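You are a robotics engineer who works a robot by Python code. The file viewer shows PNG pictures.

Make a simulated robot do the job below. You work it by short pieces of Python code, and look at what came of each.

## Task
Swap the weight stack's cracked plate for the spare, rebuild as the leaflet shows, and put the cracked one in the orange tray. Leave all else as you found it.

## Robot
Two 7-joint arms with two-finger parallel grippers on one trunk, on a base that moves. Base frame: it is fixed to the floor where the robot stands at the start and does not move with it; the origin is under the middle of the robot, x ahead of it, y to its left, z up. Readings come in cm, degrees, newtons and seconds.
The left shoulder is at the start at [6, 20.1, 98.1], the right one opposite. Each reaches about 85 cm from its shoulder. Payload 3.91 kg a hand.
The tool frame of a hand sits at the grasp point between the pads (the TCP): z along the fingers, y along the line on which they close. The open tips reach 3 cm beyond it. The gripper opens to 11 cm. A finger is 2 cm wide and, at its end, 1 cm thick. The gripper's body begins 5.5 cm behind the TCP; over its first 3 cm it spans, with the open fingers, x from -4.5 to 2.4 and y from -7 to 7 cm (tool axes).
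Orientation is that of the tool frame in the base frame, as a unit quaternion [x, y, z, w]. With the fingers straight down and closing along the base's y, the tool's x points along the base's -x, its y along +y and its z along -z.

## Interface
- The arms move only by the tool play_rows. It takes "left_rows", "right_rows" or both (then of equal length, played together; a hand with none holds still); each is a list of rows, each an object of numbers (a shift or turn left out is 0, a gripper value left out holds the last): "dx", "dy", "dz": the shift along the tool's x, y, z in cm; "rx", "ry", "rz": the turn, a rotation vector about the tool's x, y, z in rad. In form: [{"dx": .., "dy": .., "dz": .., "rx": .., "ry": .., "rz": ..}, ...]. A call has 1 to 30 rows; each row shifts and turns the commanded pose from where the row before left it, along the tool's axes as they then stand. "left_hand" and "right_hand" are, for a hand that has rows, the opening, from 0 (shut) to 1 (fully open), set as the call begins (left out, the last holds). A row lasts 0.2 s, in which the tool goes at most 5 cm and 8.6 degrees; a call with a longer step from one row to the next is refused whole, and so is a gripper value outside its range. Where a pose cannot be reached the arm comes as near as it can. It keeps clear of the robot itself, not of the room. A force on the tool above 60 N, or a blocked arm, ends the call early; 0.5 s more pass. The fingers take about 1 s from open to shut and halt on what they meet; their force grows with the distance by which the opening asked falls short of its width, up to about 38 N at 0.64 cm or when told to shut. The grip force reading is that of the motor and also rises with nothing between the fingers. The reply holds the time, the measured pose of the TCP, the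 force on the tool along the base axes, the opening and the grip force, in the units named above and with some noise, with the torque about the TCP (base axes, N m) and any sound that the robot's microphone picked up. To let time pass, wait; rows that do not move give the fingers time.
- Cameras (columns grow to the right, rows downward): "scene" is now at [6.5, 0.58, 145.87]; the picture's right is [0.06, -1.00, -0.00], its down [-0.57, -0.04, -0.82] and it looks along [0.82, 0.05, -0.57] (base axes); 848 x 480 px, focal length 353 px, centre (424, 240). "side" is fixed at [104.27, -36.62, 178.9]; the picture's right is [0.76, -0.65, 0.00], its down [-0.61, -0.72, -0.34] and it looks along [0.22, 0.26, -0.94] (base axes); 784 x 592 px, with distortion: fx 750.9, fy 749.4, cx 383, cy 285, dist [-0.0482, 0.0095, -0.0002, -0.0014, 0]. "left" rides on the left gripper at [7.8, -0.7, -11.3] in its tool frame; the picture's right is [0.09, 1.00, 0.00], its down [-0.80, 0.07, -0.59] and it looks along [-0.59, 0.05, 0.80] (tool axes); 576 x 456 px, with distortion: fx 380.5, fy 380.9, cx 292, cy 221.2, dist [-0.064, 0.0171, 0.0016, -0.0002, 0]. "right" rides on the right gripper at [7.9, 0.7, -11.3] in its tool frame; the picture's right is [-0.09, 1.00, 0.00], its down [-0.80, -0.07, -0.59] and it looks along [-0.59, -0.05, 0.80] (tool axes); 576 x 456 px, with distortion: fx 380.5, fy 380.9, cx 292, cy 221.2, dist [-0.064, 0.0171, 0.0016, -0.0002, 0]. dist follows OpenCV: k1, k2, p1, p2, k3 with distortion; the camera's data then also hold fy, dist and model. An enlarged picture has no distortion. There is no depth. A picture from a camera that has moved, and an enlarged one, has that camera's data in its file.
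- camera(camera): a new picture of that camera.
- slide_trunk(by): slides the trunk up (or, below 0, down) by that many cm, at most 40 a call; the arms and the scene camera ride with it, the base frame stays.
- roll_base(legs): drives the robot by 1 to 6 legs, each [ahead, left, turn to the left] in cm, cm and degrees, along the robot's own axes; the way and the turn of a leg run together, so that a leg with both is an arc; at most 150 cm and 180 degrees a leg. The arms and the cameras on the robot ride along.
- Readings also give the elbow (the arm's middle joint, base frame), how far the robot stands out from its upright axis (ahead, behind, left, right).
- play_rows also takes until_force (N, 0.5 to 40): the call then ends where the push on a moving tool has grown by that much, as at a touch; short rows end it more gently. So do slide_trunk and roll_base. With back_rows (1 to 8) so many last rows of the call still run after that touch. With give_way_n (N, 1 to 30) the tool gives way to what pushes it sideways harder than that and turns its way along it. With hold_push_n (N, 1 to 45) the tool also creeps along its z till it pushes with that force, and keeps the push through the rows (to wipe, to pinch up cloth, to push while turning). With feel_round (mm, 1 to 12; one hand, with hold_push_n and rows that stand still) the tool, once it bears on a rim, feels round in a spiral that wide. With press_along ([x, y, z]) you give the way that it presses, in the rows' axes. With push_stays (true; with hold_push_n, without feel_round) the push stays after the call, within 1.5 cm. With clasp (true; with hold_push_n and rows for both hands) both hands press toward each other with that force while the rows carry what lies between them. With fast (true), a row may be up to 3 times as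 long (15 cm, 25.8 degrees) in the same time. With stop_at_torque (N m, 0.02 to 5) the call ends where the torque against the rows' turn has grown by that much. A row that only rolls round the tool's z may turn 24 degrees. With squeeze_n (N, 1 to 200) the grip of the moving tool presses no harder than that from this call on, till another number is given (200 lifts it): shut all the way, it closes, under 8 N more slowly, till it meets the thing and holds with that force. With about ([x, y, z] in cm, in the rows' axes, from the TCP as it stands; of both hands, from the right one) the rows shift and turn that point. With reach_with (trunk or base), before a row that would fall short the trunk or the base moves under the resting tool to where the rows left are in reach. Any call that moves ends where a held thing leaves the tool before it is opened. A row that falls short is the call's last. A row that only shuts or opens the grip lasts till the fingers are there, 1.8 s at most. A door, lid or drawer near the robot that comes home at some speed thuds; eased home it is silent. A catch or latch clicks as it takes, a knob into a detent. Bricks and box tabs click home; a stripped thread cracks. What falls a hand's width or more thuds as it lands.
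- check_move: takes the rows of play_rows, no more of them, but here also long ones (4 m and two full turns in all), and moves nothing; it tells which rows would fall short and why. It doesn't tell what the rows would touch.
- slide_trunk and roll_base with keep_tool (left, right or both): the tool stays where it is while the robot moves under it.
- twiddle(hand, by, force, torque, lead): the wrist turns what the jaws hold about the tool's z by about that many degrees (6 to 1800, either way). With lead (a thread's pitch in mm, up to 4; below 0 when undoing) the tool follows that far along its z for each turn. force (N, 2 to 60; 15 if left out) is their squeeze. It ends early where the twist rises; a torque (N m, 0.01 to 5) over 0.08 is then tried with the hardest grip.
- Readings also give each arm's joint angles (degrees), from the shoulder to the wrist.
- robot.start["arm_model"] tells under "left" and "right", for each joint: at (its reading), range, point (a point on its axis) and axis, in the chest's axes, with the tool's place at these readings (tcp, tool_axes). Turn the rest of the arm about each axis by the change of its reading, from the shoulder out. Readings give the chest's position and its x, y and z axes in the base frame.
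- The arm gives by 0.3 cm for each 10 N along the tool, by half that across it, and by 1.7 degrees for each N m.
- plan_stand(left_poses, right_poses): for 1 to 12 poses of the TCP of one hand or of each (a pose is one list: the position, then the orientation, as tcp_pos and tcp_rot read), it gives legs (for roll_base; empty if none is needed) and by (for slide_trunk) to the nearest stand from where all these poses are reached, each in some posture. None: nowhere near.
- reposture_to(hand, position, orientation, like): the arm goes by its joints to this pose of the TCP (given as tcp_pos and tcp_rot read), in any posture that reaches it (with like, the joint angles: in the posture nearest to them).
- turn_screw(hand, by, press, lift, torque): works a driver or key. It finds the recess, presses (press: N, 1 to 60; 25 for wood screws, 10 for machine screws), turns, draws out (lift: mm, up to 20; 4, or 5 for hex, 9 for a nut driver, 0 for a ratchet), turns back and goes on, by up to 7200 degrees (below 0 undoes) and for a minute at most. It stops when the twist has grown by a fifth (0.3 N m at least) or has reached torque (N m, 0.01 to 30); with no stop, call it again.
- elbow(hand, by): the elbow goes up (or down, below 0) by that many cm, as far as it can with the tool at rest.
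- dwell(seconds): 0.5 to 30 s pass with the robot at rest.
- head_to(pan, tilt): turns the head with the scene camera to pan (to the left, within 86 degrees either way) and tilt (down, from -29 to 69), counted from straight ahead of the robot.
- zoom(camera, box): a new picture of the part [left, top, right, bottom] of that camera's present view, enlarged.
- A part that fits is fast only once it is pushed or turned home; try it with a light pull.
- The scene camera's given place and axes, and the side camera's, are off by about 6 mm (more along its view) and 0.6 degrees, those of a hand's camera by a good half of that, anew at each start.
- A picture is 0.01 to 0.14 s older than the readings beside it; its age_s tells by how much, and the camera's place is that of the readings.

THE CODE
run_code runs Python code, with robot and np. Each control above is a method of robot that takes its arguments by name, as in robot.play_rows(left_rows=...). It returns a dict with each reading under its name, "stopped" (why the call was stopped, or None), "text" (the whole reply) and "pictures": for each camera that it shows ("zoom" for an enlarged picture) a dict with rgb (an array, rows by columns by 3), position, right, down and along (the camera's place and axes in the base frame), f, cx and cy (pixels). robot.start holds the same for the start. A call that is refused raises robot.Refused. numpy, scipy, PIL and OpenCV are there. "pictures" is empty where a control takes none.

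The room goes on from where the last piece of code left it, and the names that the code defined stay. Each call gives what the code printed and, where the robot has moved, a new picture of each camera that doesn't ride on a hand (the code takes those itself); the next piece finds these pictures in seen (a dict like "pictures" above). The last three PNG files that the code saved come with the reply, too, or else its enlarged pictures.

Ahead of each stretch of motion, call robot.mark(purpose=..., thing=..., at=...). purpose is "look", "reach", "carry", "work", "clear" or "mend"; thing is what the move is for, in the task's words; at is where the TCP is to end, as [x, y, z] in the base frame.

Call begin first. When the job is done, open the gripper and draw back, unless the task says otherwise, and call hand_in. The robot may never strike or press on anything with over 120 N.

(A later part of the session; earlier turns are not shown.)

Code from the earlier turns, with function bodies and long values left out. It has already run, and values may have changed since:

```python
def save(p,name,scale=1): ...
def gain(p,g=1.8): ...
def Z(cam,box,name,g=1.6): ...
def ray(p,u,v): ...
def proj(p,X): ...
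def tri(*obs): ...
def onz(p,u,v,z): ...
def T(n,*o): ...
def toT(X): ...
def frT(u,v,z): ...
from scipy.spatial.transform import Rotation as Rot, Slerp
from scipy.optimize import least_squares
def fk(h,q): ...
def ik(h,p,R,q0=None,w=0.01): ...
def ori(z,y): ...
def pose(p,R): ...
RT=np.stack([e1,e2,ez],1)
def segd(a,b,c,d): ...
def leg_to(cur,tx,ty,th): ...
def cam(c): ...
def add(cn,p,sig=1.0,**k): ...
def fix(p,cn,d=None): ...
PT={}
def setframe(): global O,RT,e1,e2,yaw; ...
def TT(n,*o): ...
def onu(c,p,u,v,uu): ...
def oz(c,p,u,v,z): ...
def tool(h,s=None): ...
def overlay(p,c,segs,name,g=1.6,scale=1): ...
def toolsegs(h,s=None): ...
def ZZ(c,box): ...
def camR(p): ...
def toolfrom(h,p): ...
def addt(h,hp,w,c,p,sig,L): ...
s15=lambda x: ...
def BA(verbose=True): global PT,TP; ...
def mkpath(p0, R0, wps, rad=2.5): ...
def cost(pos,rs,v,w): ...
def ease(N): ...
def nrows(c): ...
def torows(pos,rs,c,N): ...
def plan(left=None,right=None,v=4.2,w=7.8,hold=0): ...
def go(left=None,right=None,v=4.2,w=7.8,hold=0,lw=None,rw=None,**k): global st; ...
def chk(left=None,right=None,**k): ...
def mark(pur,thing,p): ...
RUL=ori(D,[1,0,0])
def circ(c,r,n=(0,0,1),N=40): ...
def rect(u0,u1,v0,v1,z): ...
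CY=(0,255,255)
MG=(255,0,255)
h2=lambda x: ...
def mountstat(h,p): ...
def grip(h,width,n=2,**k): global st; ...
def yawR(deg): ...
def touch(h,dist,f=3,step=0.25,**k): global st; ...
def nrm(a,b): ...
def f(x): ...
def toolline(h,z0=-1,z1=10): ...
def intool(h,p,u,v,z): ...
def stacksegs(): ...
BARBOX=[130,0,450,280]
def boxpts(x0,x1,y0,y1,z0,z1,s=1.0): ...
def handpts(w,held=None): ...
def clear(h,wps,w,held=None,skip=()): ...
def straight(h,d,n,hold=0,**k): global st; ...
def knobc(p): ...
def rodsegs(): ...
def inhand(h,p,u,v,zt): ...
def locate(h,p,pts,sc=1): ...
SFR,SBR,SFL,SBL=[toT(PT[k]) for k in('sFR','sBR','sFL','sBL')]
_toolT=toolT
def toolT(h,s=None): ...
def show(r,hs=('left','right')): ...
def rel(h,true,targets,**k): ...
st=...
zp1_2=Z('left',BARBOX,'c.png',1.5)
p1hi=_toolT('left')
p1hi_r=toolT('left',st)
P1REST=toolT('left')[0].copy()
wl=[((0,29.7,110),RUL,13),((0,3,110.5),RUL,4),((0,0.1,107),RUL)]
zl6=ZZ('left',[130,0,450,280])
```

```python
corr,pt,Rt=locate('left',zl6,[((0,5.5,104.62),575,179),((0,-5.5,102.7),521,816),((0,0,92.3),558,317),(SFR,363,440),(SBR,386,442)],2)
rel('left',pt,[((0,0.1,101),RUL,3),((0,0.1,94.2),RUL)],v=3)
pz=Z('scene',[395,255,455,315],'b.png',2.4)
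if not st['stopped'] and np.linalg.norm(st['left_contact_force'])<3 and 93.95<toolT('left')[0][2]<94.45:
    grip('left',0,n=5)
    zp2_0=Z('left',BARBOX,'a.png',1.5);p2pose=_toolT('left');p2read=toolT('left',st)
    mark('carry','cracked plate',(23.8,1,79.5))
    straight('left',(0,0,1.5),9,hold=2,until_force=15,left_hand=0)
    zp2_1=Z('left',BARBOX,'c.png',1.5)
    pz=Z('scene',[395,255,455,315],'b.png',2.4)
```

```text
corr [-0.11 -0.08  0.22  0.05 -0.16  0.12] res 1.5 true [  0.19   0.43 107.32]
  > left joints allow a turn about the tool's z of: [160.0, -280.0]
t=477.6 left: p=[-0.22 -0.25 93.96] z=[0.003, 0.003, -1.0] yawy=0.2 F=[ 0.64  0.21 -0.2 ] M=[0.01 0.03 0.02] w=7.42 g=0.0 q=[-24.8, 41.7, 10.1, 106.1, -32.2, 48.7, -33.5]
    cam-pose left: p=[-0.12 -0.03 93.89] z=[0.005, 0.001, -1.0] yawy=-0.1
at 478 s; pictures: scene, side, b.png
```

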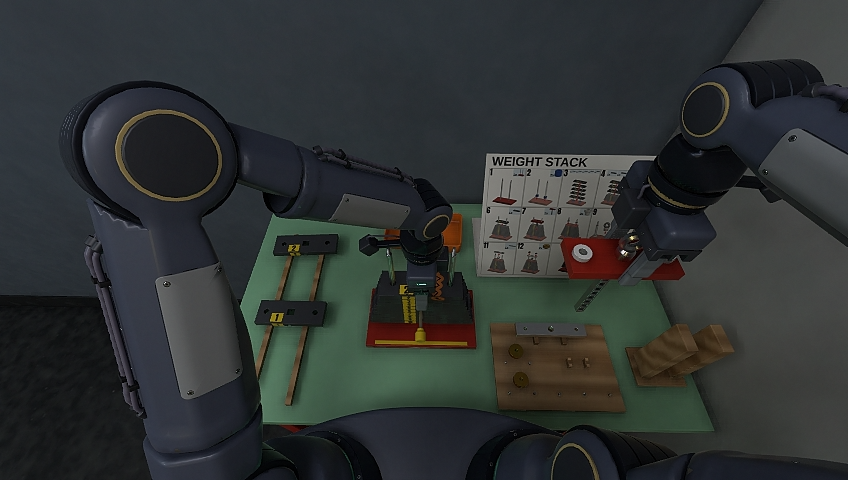

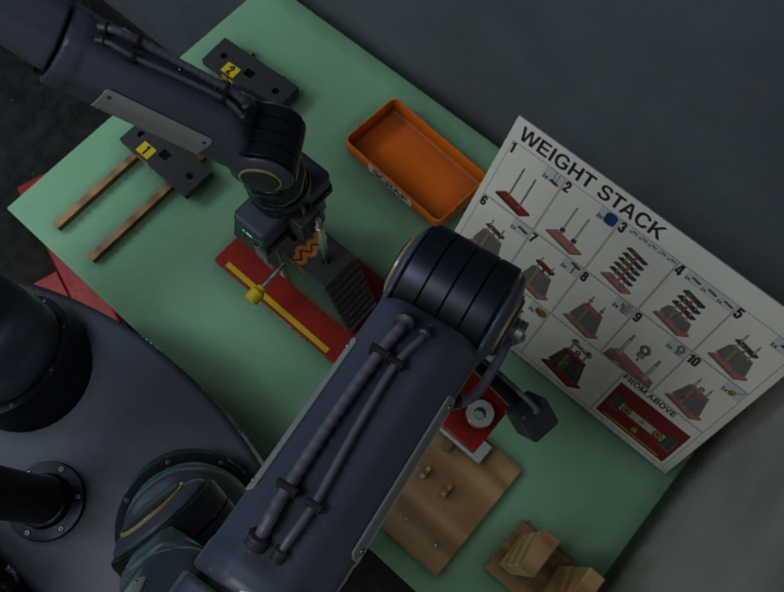

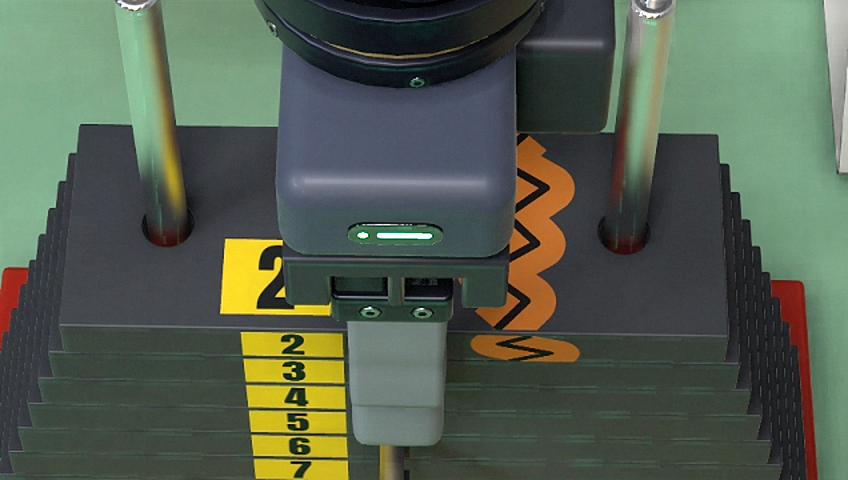

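```python
def rowsT(h,ds):
    R=toolT(h)[1];return [dict(zip(('dx','dy','dz'),map(float,R.T@np.array(d,float)))) for d in ds]
mark('reach','cracked plate',(0,0.1,94.15))
st=robot.play_rows(left_rows=rowsT('left',[(0.2,0.22,0.2)]+[(0,0,0)]*5),left_hand=0);show(st,['left'])
zp2_0=Z('left',BARBOX,'a.png',1.5);p2pose=_toolT('left');p2read=toolT('left',st)
mark('carry','cracked plate',(23.8,1,79.5))
straight('left',(0,0,1.5),9,hold=2,until_force=15,left_hand=0)
zp2_1=Z('left',BARBOX,'c.png',1.5)
pz=Z('scene',[395,255,455,315],'b.png',2.4)
```

```text
> left joints allow a turn about the tool's z of: [160.0, -280.0]
t=478.9 left: p=[-0.    0.08 94.18] z=[0.003, 0.003, -1.0] yawy=0.4 F=[-1.28 -0.41  0.2 ] M=[-0.03  0.16 -0.02] w=5.58 g=37.9 q=[-24.4, 41.3, 10.1, 105.8, -32.0, 49.3, -33.9]
    cam-pose left: p=[ 0.05  0.41 94.12] z=[0.004, 0.003, -1.0] yawy=0.3
  > left joints allow a turn about the tool's z of: [160.0, -280.0]
t=481.3 left: p=[ 0.17  0.16 95.73] z=[0.007, 0.004, -1.0] yawy=0.4 F=[-1.    0.05 -7.8 ] M=[ 0.02 -0.   -0.02] w=5.58 g=37.0 q=[-24.6, 39.6, 10.8, 105.3, -31.2, 51.5, -34.5]
    cam-pose left: p=[ 0.05  0.32 95.54] z=[0.007, 0.003, -1.0] yawy=0.1
at 481 s; pictures: scene, side, a.png, c.png, b.png
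```

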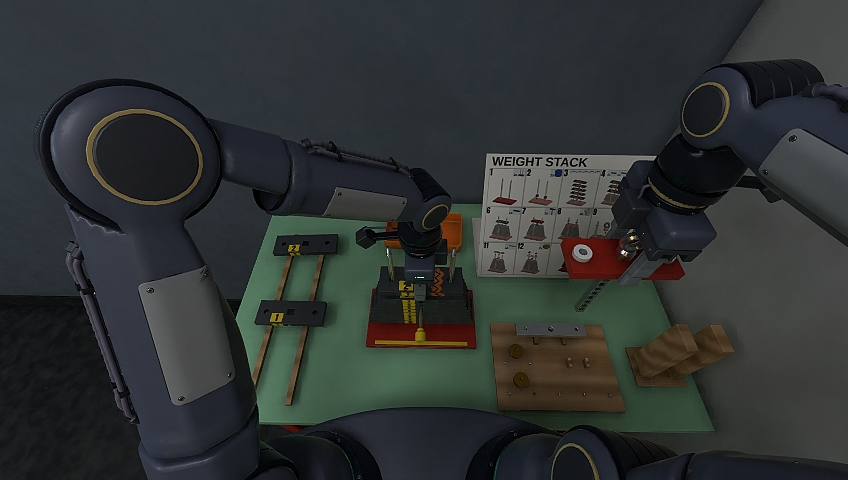

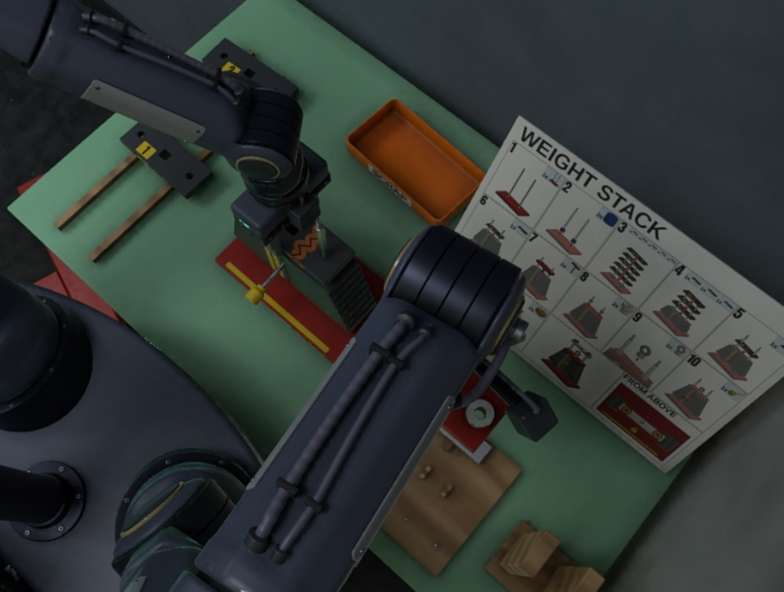

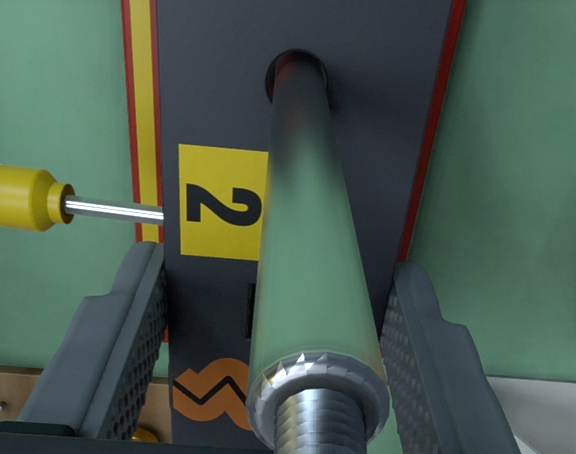

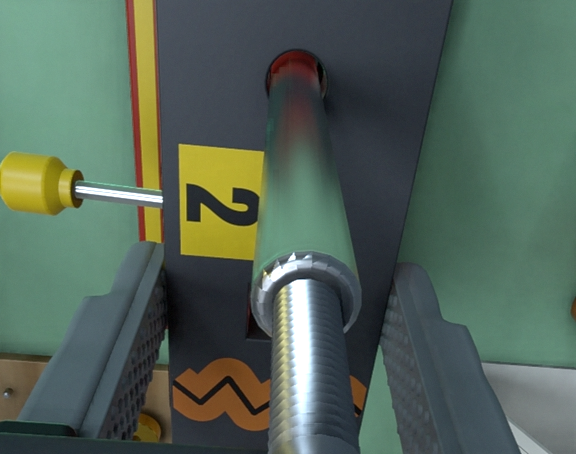

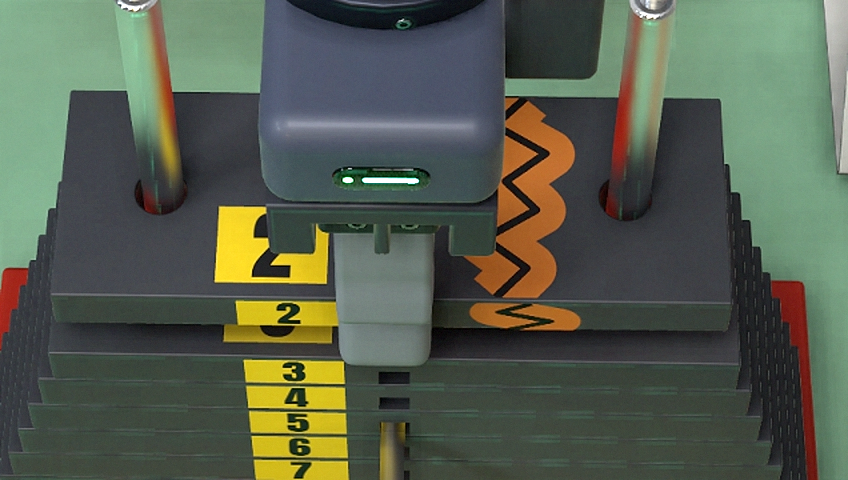

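```python
straight('left',(0,0,13.1),26,until_force=8,left_hand=0)
zp2_2=Z('left',BARBOX,'c.png',1.5);p2hi=_toolT('left');p2hi_r=toolT('left',st)
pzP2=ZZ('scene',[375,205,470,290])
ptr=Z('side',[335,85,500,240],'a.png',1.6)
save(gain(pzP2,2.4),'b.png')
```

```text
> left joints allow a turn about the tool's z of: [160.0, -280.0]
t=487.6 left: p=[ -0.     0.22 108.78] z=[0.006, -0.0, -1.0] yawy=0.2 F=[ 0.01  0.71 -8.3 ] M=[-0.03 -0.01  0.01] w=5.58 g=38.5 q=[-26.2, 28.3, 15.8, 94.8, -23.7, 72.7, -40.2]
    cam-pose left: p=[  0.13   0.22 108.75] z=[0.008, -0.004, -1.0] yawy=0.1
at 488 s; pictures: scene, side, c.png, a.png, b.png
```

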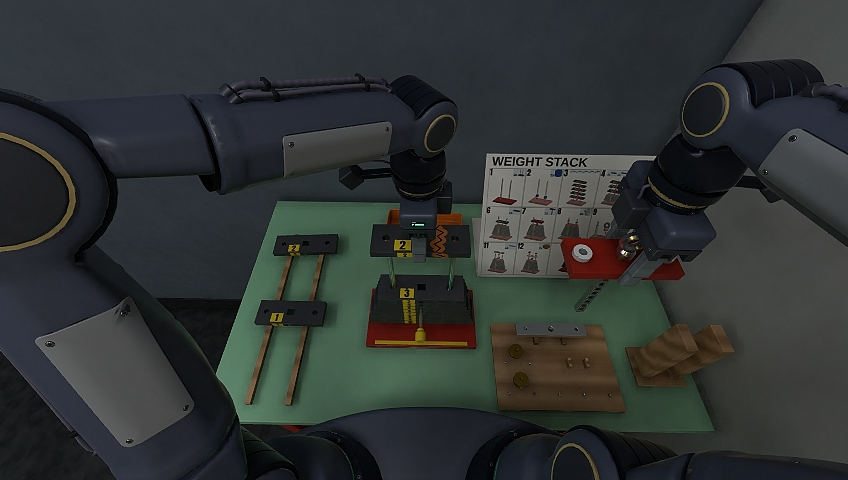

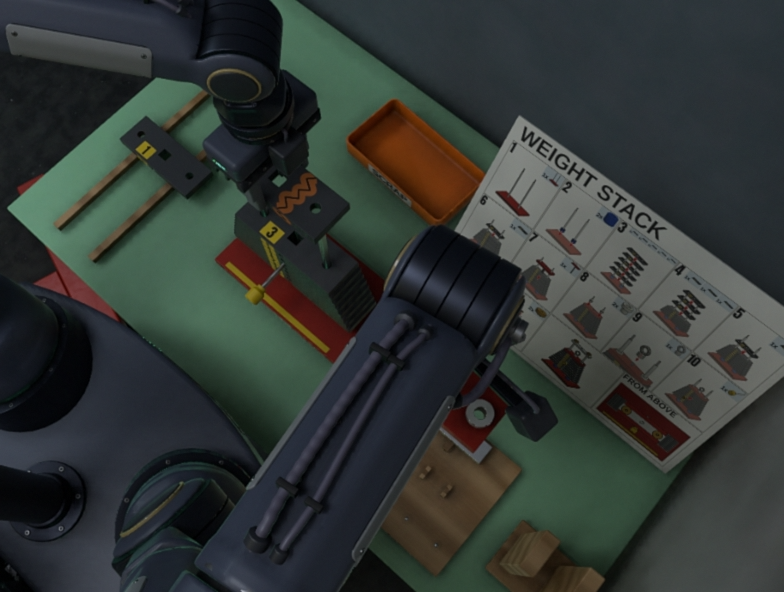

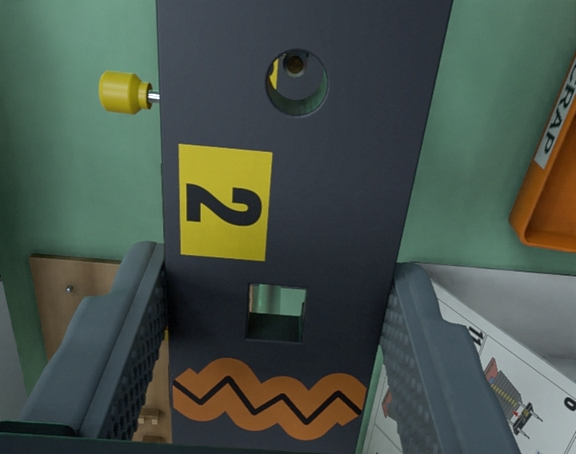

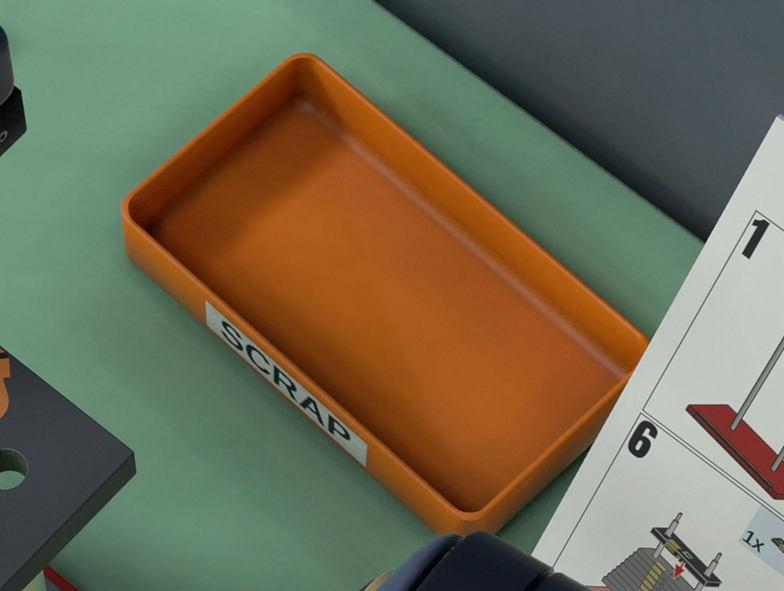

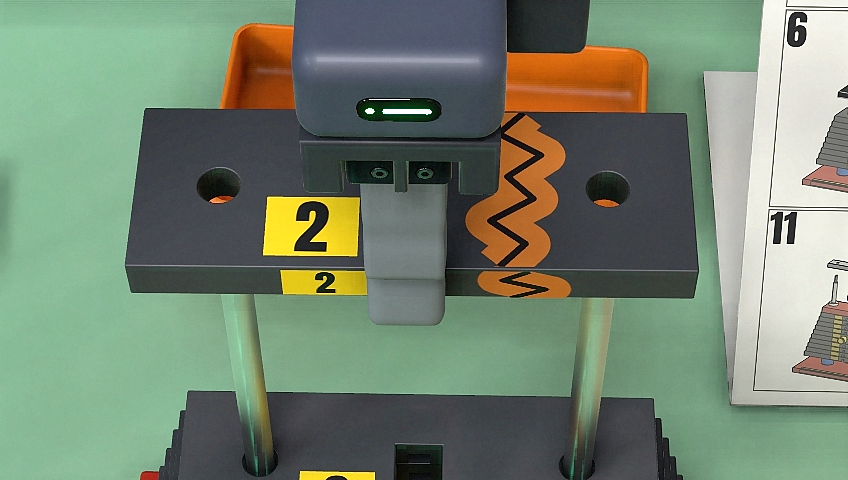

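```python
BL=TT('trayBL',('side',ptr,304,47),('scene',pzP2,236,22));zr_=BL[2]
A=oz('side',ptr,115,208,zr_);C=oz('side',ptr,470,527,zr_);B=oz('side',ptr,304,47,zr_);Dd=oz('scene',pzP2,649,48,zr_);print(A,B,C,Dd)
TC=(A+B+C+Dd)/4;dv=(A-C)+(B-Dd);tyaw=np.degrees(np.arctan2(-dv[0],dv[1]));print('centre',TC,'yaw',tyaw,np.linalg.norm(A-C),np.linalg.norm(A-B))
RTr=yawR(tyaw)
tp=np.array([TC[0]-0.4,TC[1]+0.3])
wl=[((2,0.2,110),RUL,2),((*tp,110),RTr,9),((*tp,80.8),RTr)]
held=boxpts(-7.9,7.9,-2.75,2.75,1.8,3.2,.7)
clear('left',wl,5.6,held,skip=('top','eye'))
chk(wl+[((*tp,79.3),RTr)],v=3.5)
print(st['chest position'],toT(st['chest position']),toT(st['left_elbow']))
S=toT(st['chest position']);Rc=RT.T@np.array(st['chest axes']).T
q=st['left_joint angles']
for z in(110,100,90,79.4):
    q,e=ik('left',Rc.T@(np.array([*tp,z])-S),Rc.T@RTr,q);pts=[Rc@x+S for x in fk('left',q)[2]]
    print(z,q.round(0),round(e,2),pts[3].round(1),[round(min(segd(pts[i],pts[j],np.array([0,s*5.5,90]),np.array([0,s*5.5,104.6])) for i,j in((1,3),(3,5))),1) for s in(1,-1)])
```

```text
trayBL [30.69  9.52 79.06] [0.05, 0.05]
[19.88 10.27 79.06] [30.65  9.47 79.06] [18.41 -9.55 79.06] [ 29.47 -10.52  79.06]
centre [24.6  -0.08 79.06] yaw -3.8053535193580017 19.869412894959222 10.789811736056185
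{('held', 'rodL'): (np.float64(0.91), 0.0), ('held', 'rodR'): (np.float64(0.93), 0.0), ('held', 'table'): (np.float64(1.7), 3.0), ('fing', 'table'): (np.float64(1.9), 3.0)}
18 rows: every row is in reach
[81.33, -7.01, 108.06] [-39.23  -1.23 108.06] [-19.64  23.23 138.49]
110 [-25.  75.  11.   5. -29. 108. -74.] 0.09 [ -3.9  10.1 120.9] [np.float64(17.3), np.float64(22.6)]
100 [-19.  70.  11.  33. -29.  86. -67.] 0.0 [ -3.7  14.  122.5] [np.float64(18.4), np.float64(23.3)]
90 [-16.  76.  10.  40. -30.  74. -66.] 0.0 [ -2.3  14.4 119. ] [np.float64(14.0), np.float64(19.7)]
79.4 [-13.  86.   9.  37. -31.  66. -66.] 0.0 [ -0.9  13.5 112.8] [np.float64(8.7), np.float64(16.8)]
at 488 s; pictures: scene, side
```

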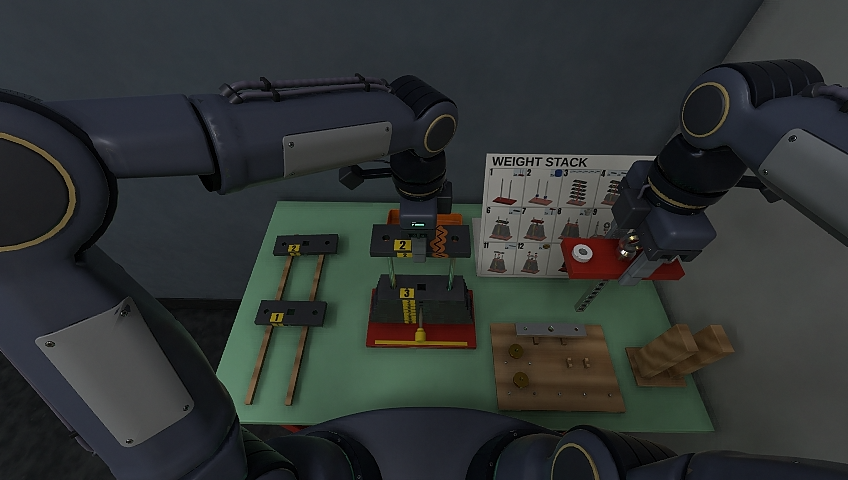

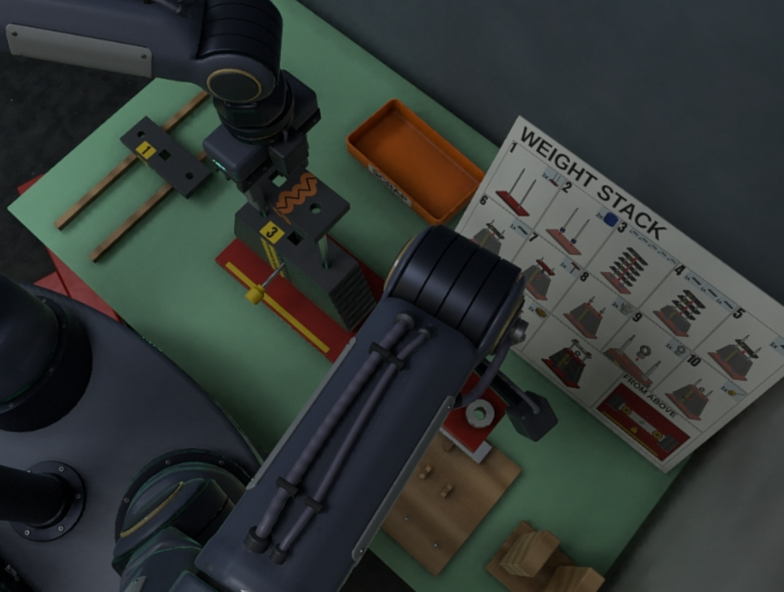

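```python
tp=np.array([TC[0]-0.1,TC[1]+0.6])
wl=[((4,0.3,110),RUL,3),((22,0.5,105),RTr,10),((*tp,92),RTr,4),((*tp,85.5),RTr)]
clear('left',wl,5.6,held,skip=('top','eye'))
mark('carry','cracked plate',(*tp,79.4))
go(wl,v=3.3,lw=0);print('elbow',toT(st['left_elbow']))
zz=Z('left',[60,0,520,280],'a.png',1.4)
ptr2=Z('side',[200,20,500,260],'b.png',1.6)
```

```text
{('held', 'rodL'): (np.float64(0.91), 0.0), ('held', 'rodR'): (np.float64(0.93), 0.0)}
  > left joints allow a turn about the tool's z of: [110.0, -250.0]
t=491.3 left: p=[24.57  0.71 85.51] z=[-0.004, -0.001, -1.0] yawy=-3.5 F=[ 0.08 -0.11 -7.4 ] M=[ 0.03 -0.02  0.02] w=5.58 g=38.0 q=[-14.1, 79.5, 9.5, 39.5, -30.4, 70.1, -65.8]
    cam-pose left: p=[24.59  0.82 85.33] z=[-0.003, -0.003, -1.0] yawy=-3.5
elbow [ -1.66  14.46 116.67]
at 491 s; pictures: scene, side, a.png, b.png
```

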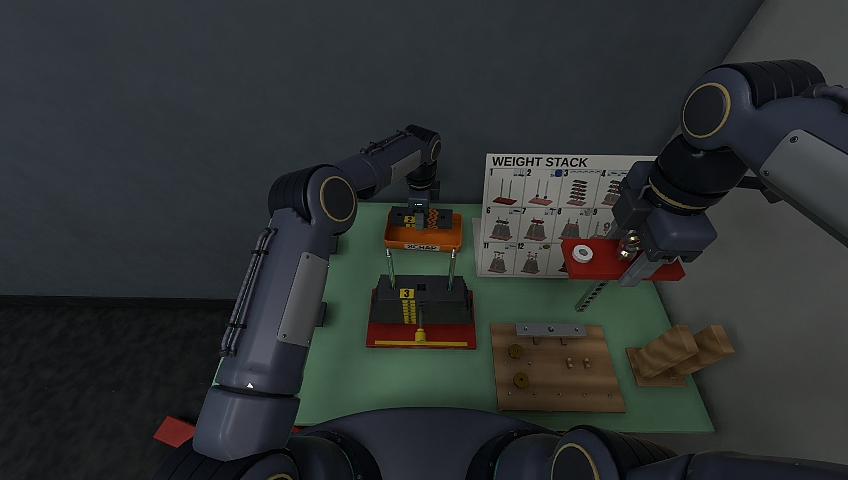

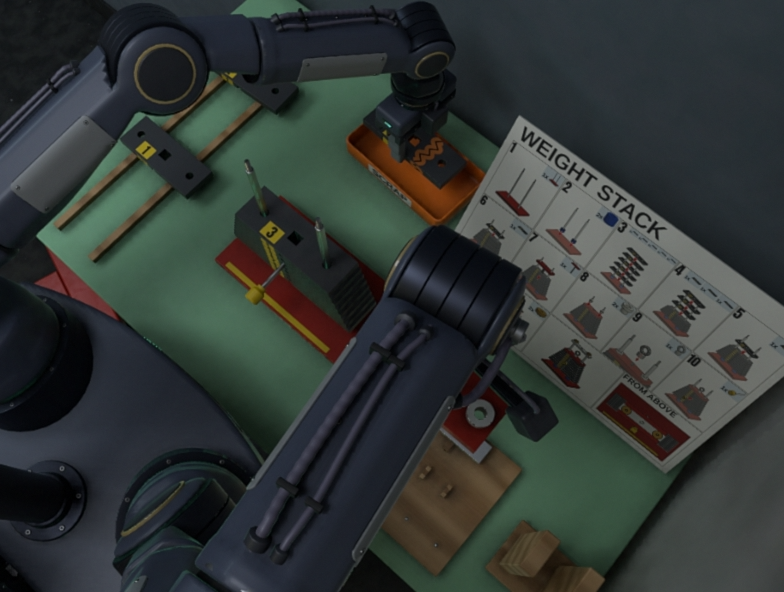

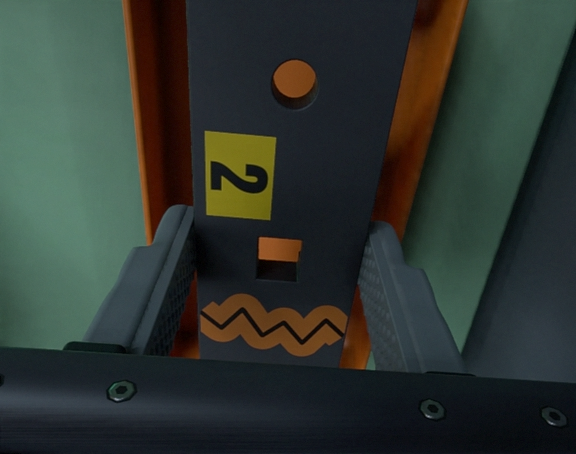

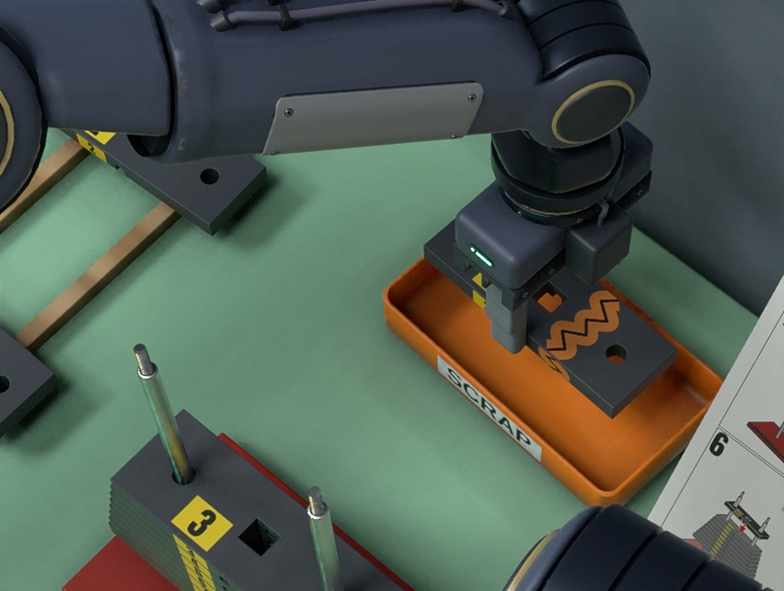

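```python
st=robot.play_rows(left_rows=rowsT('left',[(0,0,-.5)]*11+[(0,0,-.25)]*6),until_force=9,left_hand=0);show(st,['left']);print('elbow',toT(st['left_elbow']))
zz=Z('left',[60,0,520,280],'a.png',1.4)
ptr2=Z('side',[335,85,500,240],'b.png',1.6)
```

```text
STOPPED: stopped in row 16 (left hand): the force on the tool changed by as much as was asked; the commanded pose now lies on the row's line, as far along as the tool got
  > left joints allow a turn about the tool's z of: [110.0, -250.0]
  > stopped in row 16 (left hand): the force on the tool changed by as much as was asked; the commanded pose now lies on the row's line, as far along as the tool got
t=495.0 left: p=[24.68  0.67 79.52] z=[-0.001, 0.002, -1.0] yawy=-3.5 F=[ 0.75 -0.42 -6.3 ] M=[-0.03 -0.05 -0.03] w=5.58 g=38.0 q=[-12.8, 85.8, 8.4, 37.0, -31.0, 65.7, -66.0]
    cam-pose left: p=[24.63  0.84 79.54] z=[0.001, 0.002, -1.0] yawy=-3.5
elbow [ -1.09  13.77 113.09]
at 495 s; pictures: scene, side, a.png, b.png
```

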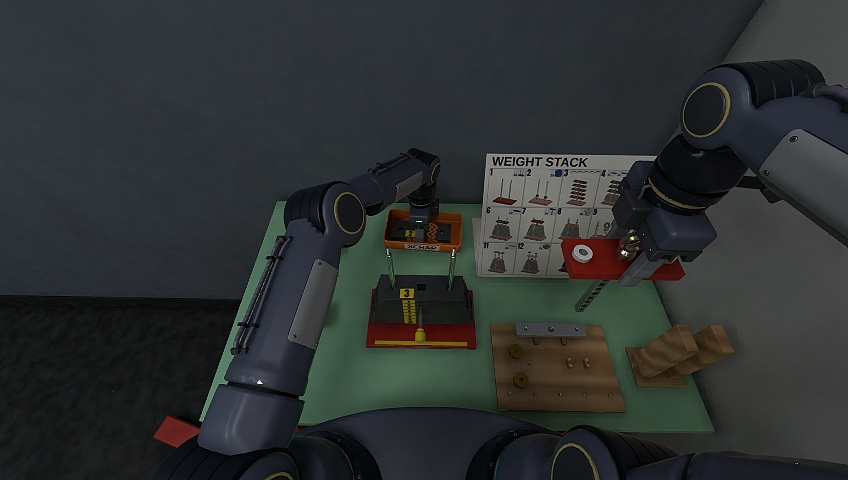

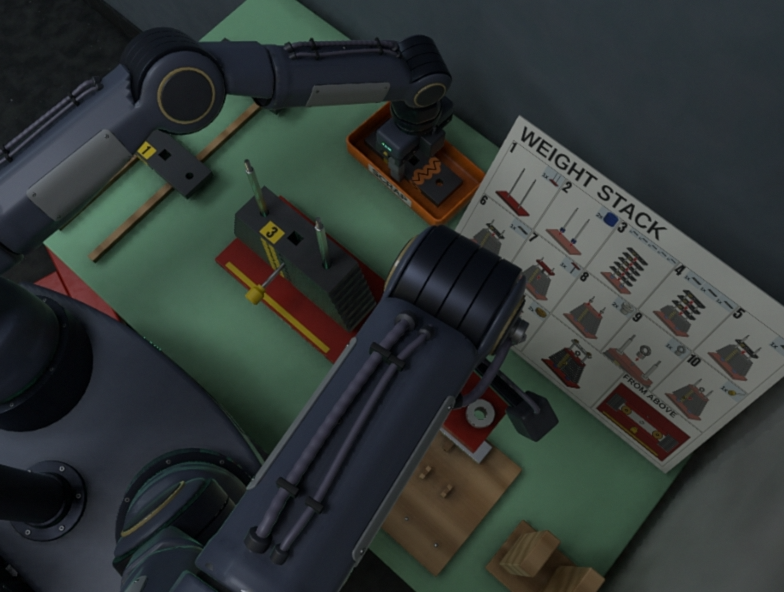

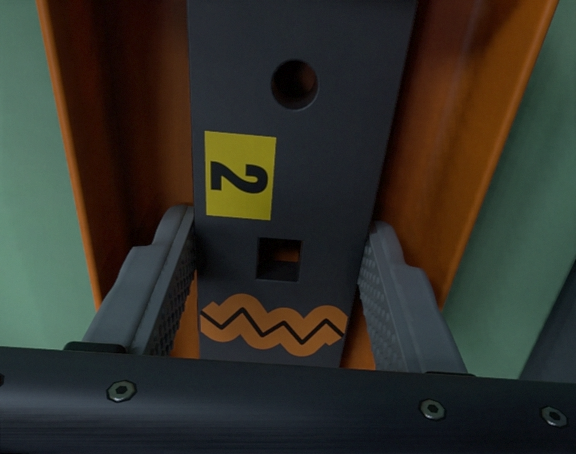

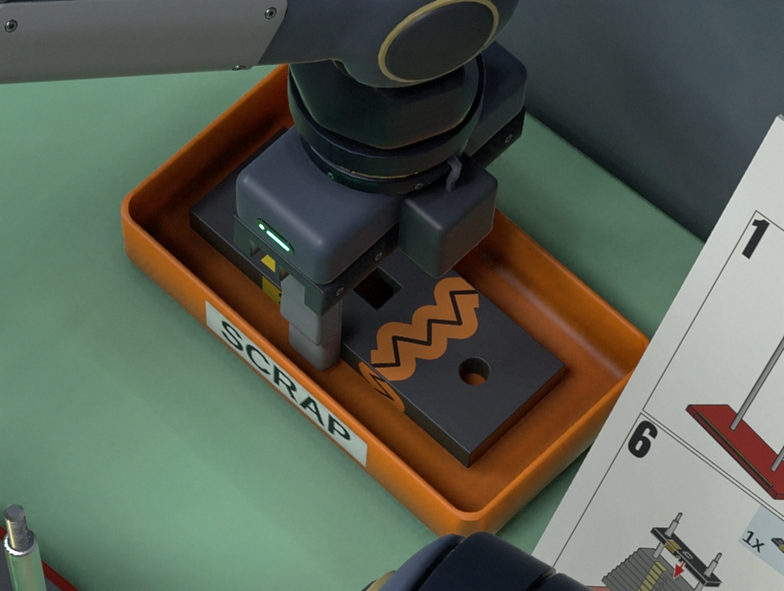

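```python
p=toolT('left')[0]
mark('clear','cracked plate',p)
grip('left',6.4,n=1)
hL,hR=toT(PT['hL']),toT(PT['hR']);SC=(hL+hR)/2;d=hL-hR;syaw=np.degrees(np.arctan2(-d[0],d[1]));print(SC,syaw)
wl=[((p[0],p[1],88.5),RTr,4),((SC[0],SC[1]-3,89),yawR(syaw),5),((SC[0],SC[1]+.1,84.5),yawR(syaw))]
mark('reach','spare plate',(SC[0],SC[1],80.3))
go(wl)
zs0=Z('left',BARBOX,'a.png',1.5)
save(gain(zs0,1.5),'a.png',2)
```

```text
> left joints allow a turn about the tool's z of: [110.0, -250.0]
t=495.7 left: p=[24.55  0.63 79.51] z=[0.002, 0.004, -1.0] yawy=-3.5 F=[ 0.44  0.24 -0.3 ] M=[-0.01  0.    0.01] w=6.39 g=0.1 q=[-12.8, 85.7, 8.4, 37.2, -31.0, 65.6, -66.1]
    cam-pose left: p=[24.46  0.81 79.45] z=[0.001, 0.003, -1.0] yawy=-3.7
[19.17 30.24 78.45] 2.8152979788123558
  > left joints allow a turn about the tool's z of: [100.0, -300.0]
t=499.4 left: p=[19.25 30.15 84.52] z=[-0.0, -0.003, -1.0] yawy=2.5 F=[-0.36 -0.35 -0.2 ] M=[ 0.01 -0.04  0.02] w=6.39 g=0.1 q=[14.0, 57.6, 6.1, 66.9, -30.4, 55.5, -82.4]
    cam-pose left: p=[19.29 30.24 84.28] z=[0.001, -0.003, -1.0] yawy=2.5
at 499 s; pictures: scene, side, a.png
```

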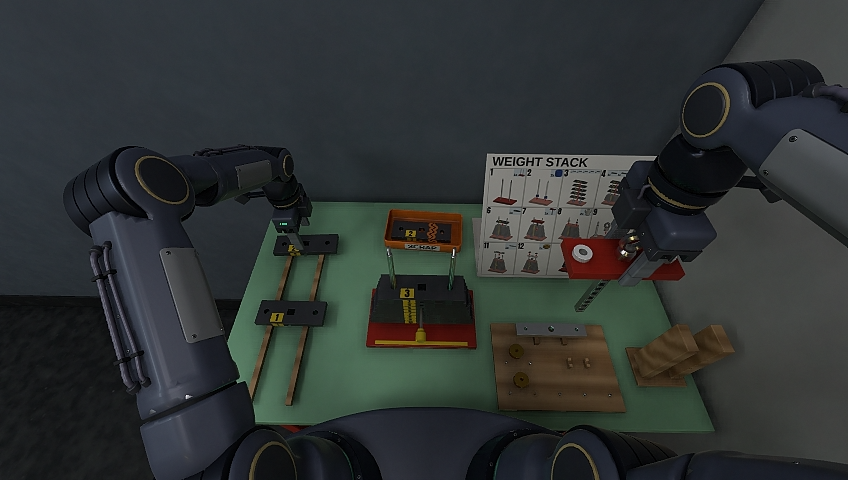

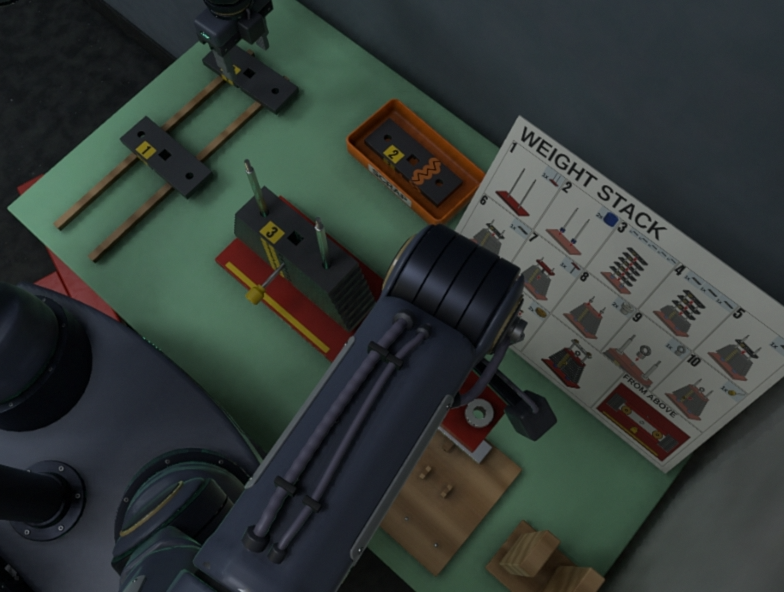

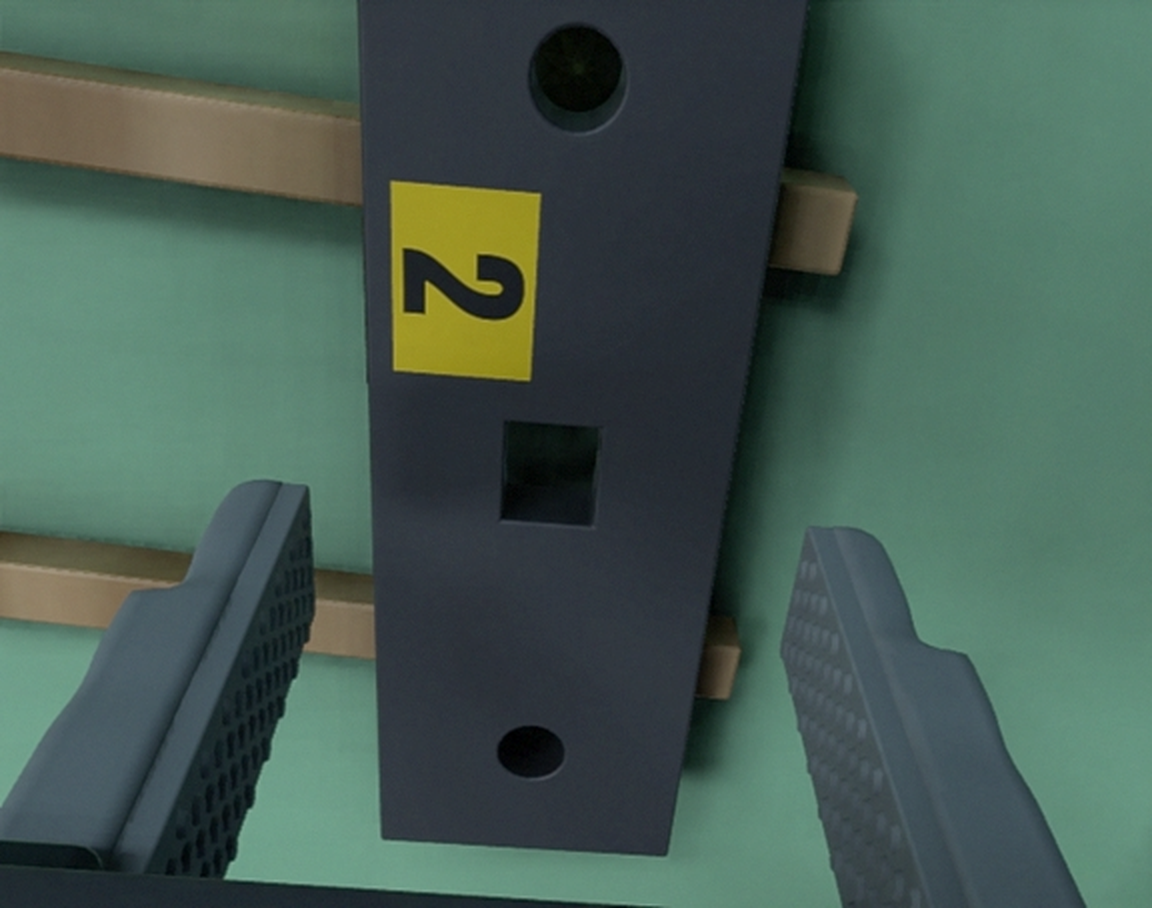

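```python
def platefit(h,p,obs,sc=1,tilt=0.3):
    # obs: list of (plate xyz in tool-like axes, u, v); returns x,y,z,rx,ry,rz(deg) of plate top centre in the tool frame
    t,R=toolfrom(h,p);q=fix(p,h);L=np.array([o[0] for o in obs],float);uv=(np.array([o[1:] for o in obs],float)+.5)/sc-.5
    def f(x):
        X=(L@Rot.from_rotvec(np.radians(x[3:])).as_matrix().T+x[:3])@R.T+t
        return np.r_[(proj(q,X)-uv).ravel(),x[3:5]/tilt]
    s=least_squares(f,[0,0,3,0,0,0]);print('fit',s.x,'res',np.abs(s.fun[:-2]).max().round(1));return s.x
x=platefit('left',zs0,[((5.5,0,0),578,78),((0,0,0),551,473),((-5.5,0,0),531,752)],2)
LAB=[(Rot.from_rotvec(np.radians(x[3:])).inv().apply(inhand('left',zs0,h2(u),h2(v),x[2])-x[:3]))*[1,1,0] for u,v in[(390,181),(541,193),(531,380),(394,370)]];print(np.array(LAB))
x2=platefit('left',zp2_2,[((5.5,0,0),297,82),((0,0,0),276,312)]+[(l,)+uv for l,uv in zip(LAB,[(179,144),(273,152),(265,261),(181,254)])])
x1=platefit('left',zp1_2,[((5.5,0,0),297,88),((0,0,0),276,315)]+[(l,)+uv for l,uv in zip(LAB,[(180,149),(273,157),(265,264),(181,257)])])
print(p2hi[0],p2hi_r[0],p1hi[0],p1hi_r[0])
```

```text
fit [ 0.1  -0.15  5.86 -0.   -0.03 -0.54] res 0.3
[[ 4.06 -2.42 -0.  ]
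 [ 4.08 -0.39 -0.  ]
 [ 1.47 -0.39 -0.  ]
 [ 1.46 -2.41 -0.  ]]
fit [-0.06 -0.    1.69  0.04 -0.01  0.08] res 0.9
fit [-0.19 -0.    1.75  0.04  0.    0.22] res 0.8
[  0.13   0.22 108.75] [ -0.     0.22 108.78] [  0.26   0.23 108.63] [  0.19   0.16 108.7 ]
at 499 s; pictures: none, as the robot has not moved
```

```python
w_=np.diff(ease(4)[0])
st=robot.play_rows(left_rows=[dict(dx=.13*a,dy=-.1*a,dz=4.1*a,rz=float(np.radians(-.45))*a) for a in map(float,w_)],left_hand=6.9/11);show(st,['left'])
if not st['stopped']: grip('left',0,n=5)
zs1=Z('left',BARBOX,'a.png',1.5)
```

```text
> left joints allow a turn about the tool's z of: [100.0, -300.0]
t=500.6 left: p=[18.91 30.46 80.29] z=[-0.001, -0.001, -1.0] yawy=3.2 F=[-0.33  1.16  0.  ] M=[-0.01  0.01  0.  ] w=6.9 g=0.1 q=[15.2, 61.9, 5.1, 66.3, -31.1, 51.6, -81.8]
    cam-pose left: p=[18.97 30.58 80.15] z=[-0.002, -0.003, -1.0] yawy=2.9
  > left joints allow a turn about the tool's z of: [100.0, -300.0]
t=502.4 left: p=[18.89 30.41 80.27] z=[-0.003, -0.003, -1.0] yawy=3.2 F=[-1.53  1.24  1.1 ] M=[ 0.02 -0.19  0.05] w=5.6 g=38.0 q=[15.2, 61.9, 5.1, 66.3, -31.1, 51.6, -81.7]
    cam-pose left: p=[18.96 30.54 80.14] z=[-0.003, -0.003, -1.0] yawy=3.0
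at 502 s; pictures: scene, side, a.png
```

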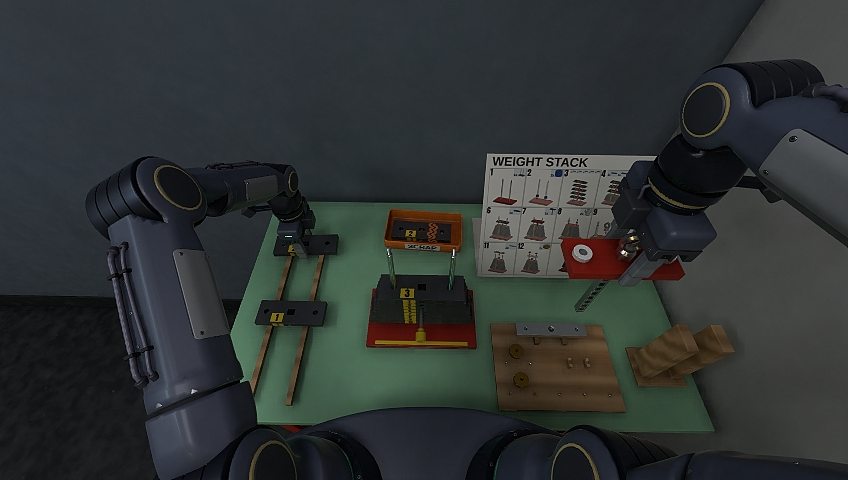

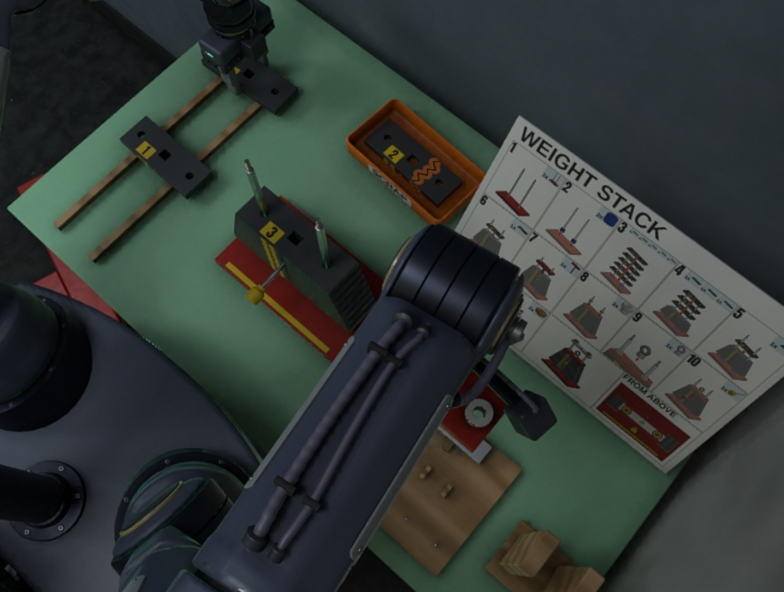

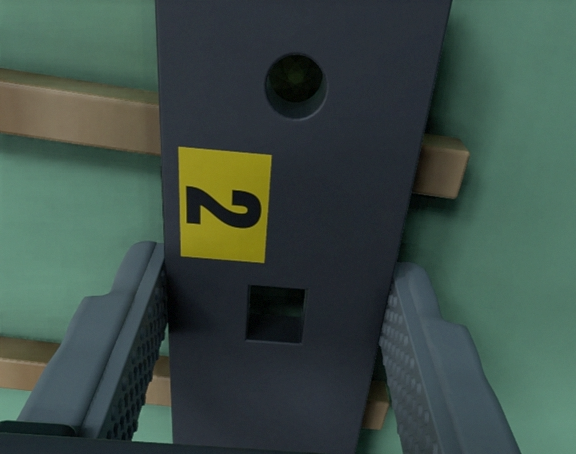

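```python
xs=platefit('left',zs1,[((5.5,0,0),296,86),((0,0,0),275,314)]+[(l,)+uv for l,uv in zip(LAB,[(178,147),(272,155),(264,263),(180,256)])])
mark('carry','spare plate',(0,0.2,94.1))
straight('left',(0,0,1.0),5,until_force=15,left_hand=0)
p=toolT('left')[0]
wl=[((16,28,92),yawR(2.5),5),((4,16,111),RUL,7),((0.05,0.25,110.6),RUL,1.5),((0.05,0.25,108.6),RUL)]
clear('left',wl,5.6,held,skip=('top','eye'))
if not st['stopped']: go(wl,v=3.5,lw=0)
zs2=Z('left',BARBOX,'a.png',1.5)
pzS=ZZ('scene',[375,205,470,290]);save(gain(pzS,2.4),'b.png')
pzSs=Z('side',[230,140,360,270],'c.png',1.8)
```

```text
fit [-0.14 -0.03  1.71  0.05  0.02  0.2 ] res 0.8
  > left joints allow a turn about the tool's z of: [100.0, -300.0]
t=503.9 left: p=[18.88 30.28 81.27] z=[-0.003, -0.003, -1.0] yawy=3.2 F=[-0.82 -0.08 -7.4 ] M=[ 0.03 -0.01  0.03] w=5.6 g=37.9 q=[14.9, 60.7, 5.2, 66.7, -30.9, 52.5, -81.7]
    cam-pose left: p=[18.9  30.53 81.35] z=[-0.003, -0.003, -1.0] yawy=3.0
{('held', 'rodL'): (np.float64(0.75), 4.0), ('held', 'rodR'): (np.float64(0.75), 4.0), ('held', 'table'): (np.float64(2.17), 0.0), ('fing', 'table'): (np.float64(2.39), 0.0)}
  > left joints allow a turn about the tool's z of: [160.0, -280.0]
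t=508.7 left: p=[  0.26   0.07 108.58] z=[-0.001, 0.002, -1.0] yawy=0.2 F=[ 0.39 -0.77 -7.2 ] M=[-0.   -0.01  0.  ] w=5.6 g=37.5 q=[-24.3, 29.3, 18.3, 94.2, -25.0, 73.4, -39.2]
    cam-pose left: p=[  0.29   0.09 108.53] z=[-0.0, 0.001, -1.0] yawy=0.2
at 509 s; pictures: scene, side, a.png, b.png, c.png
```

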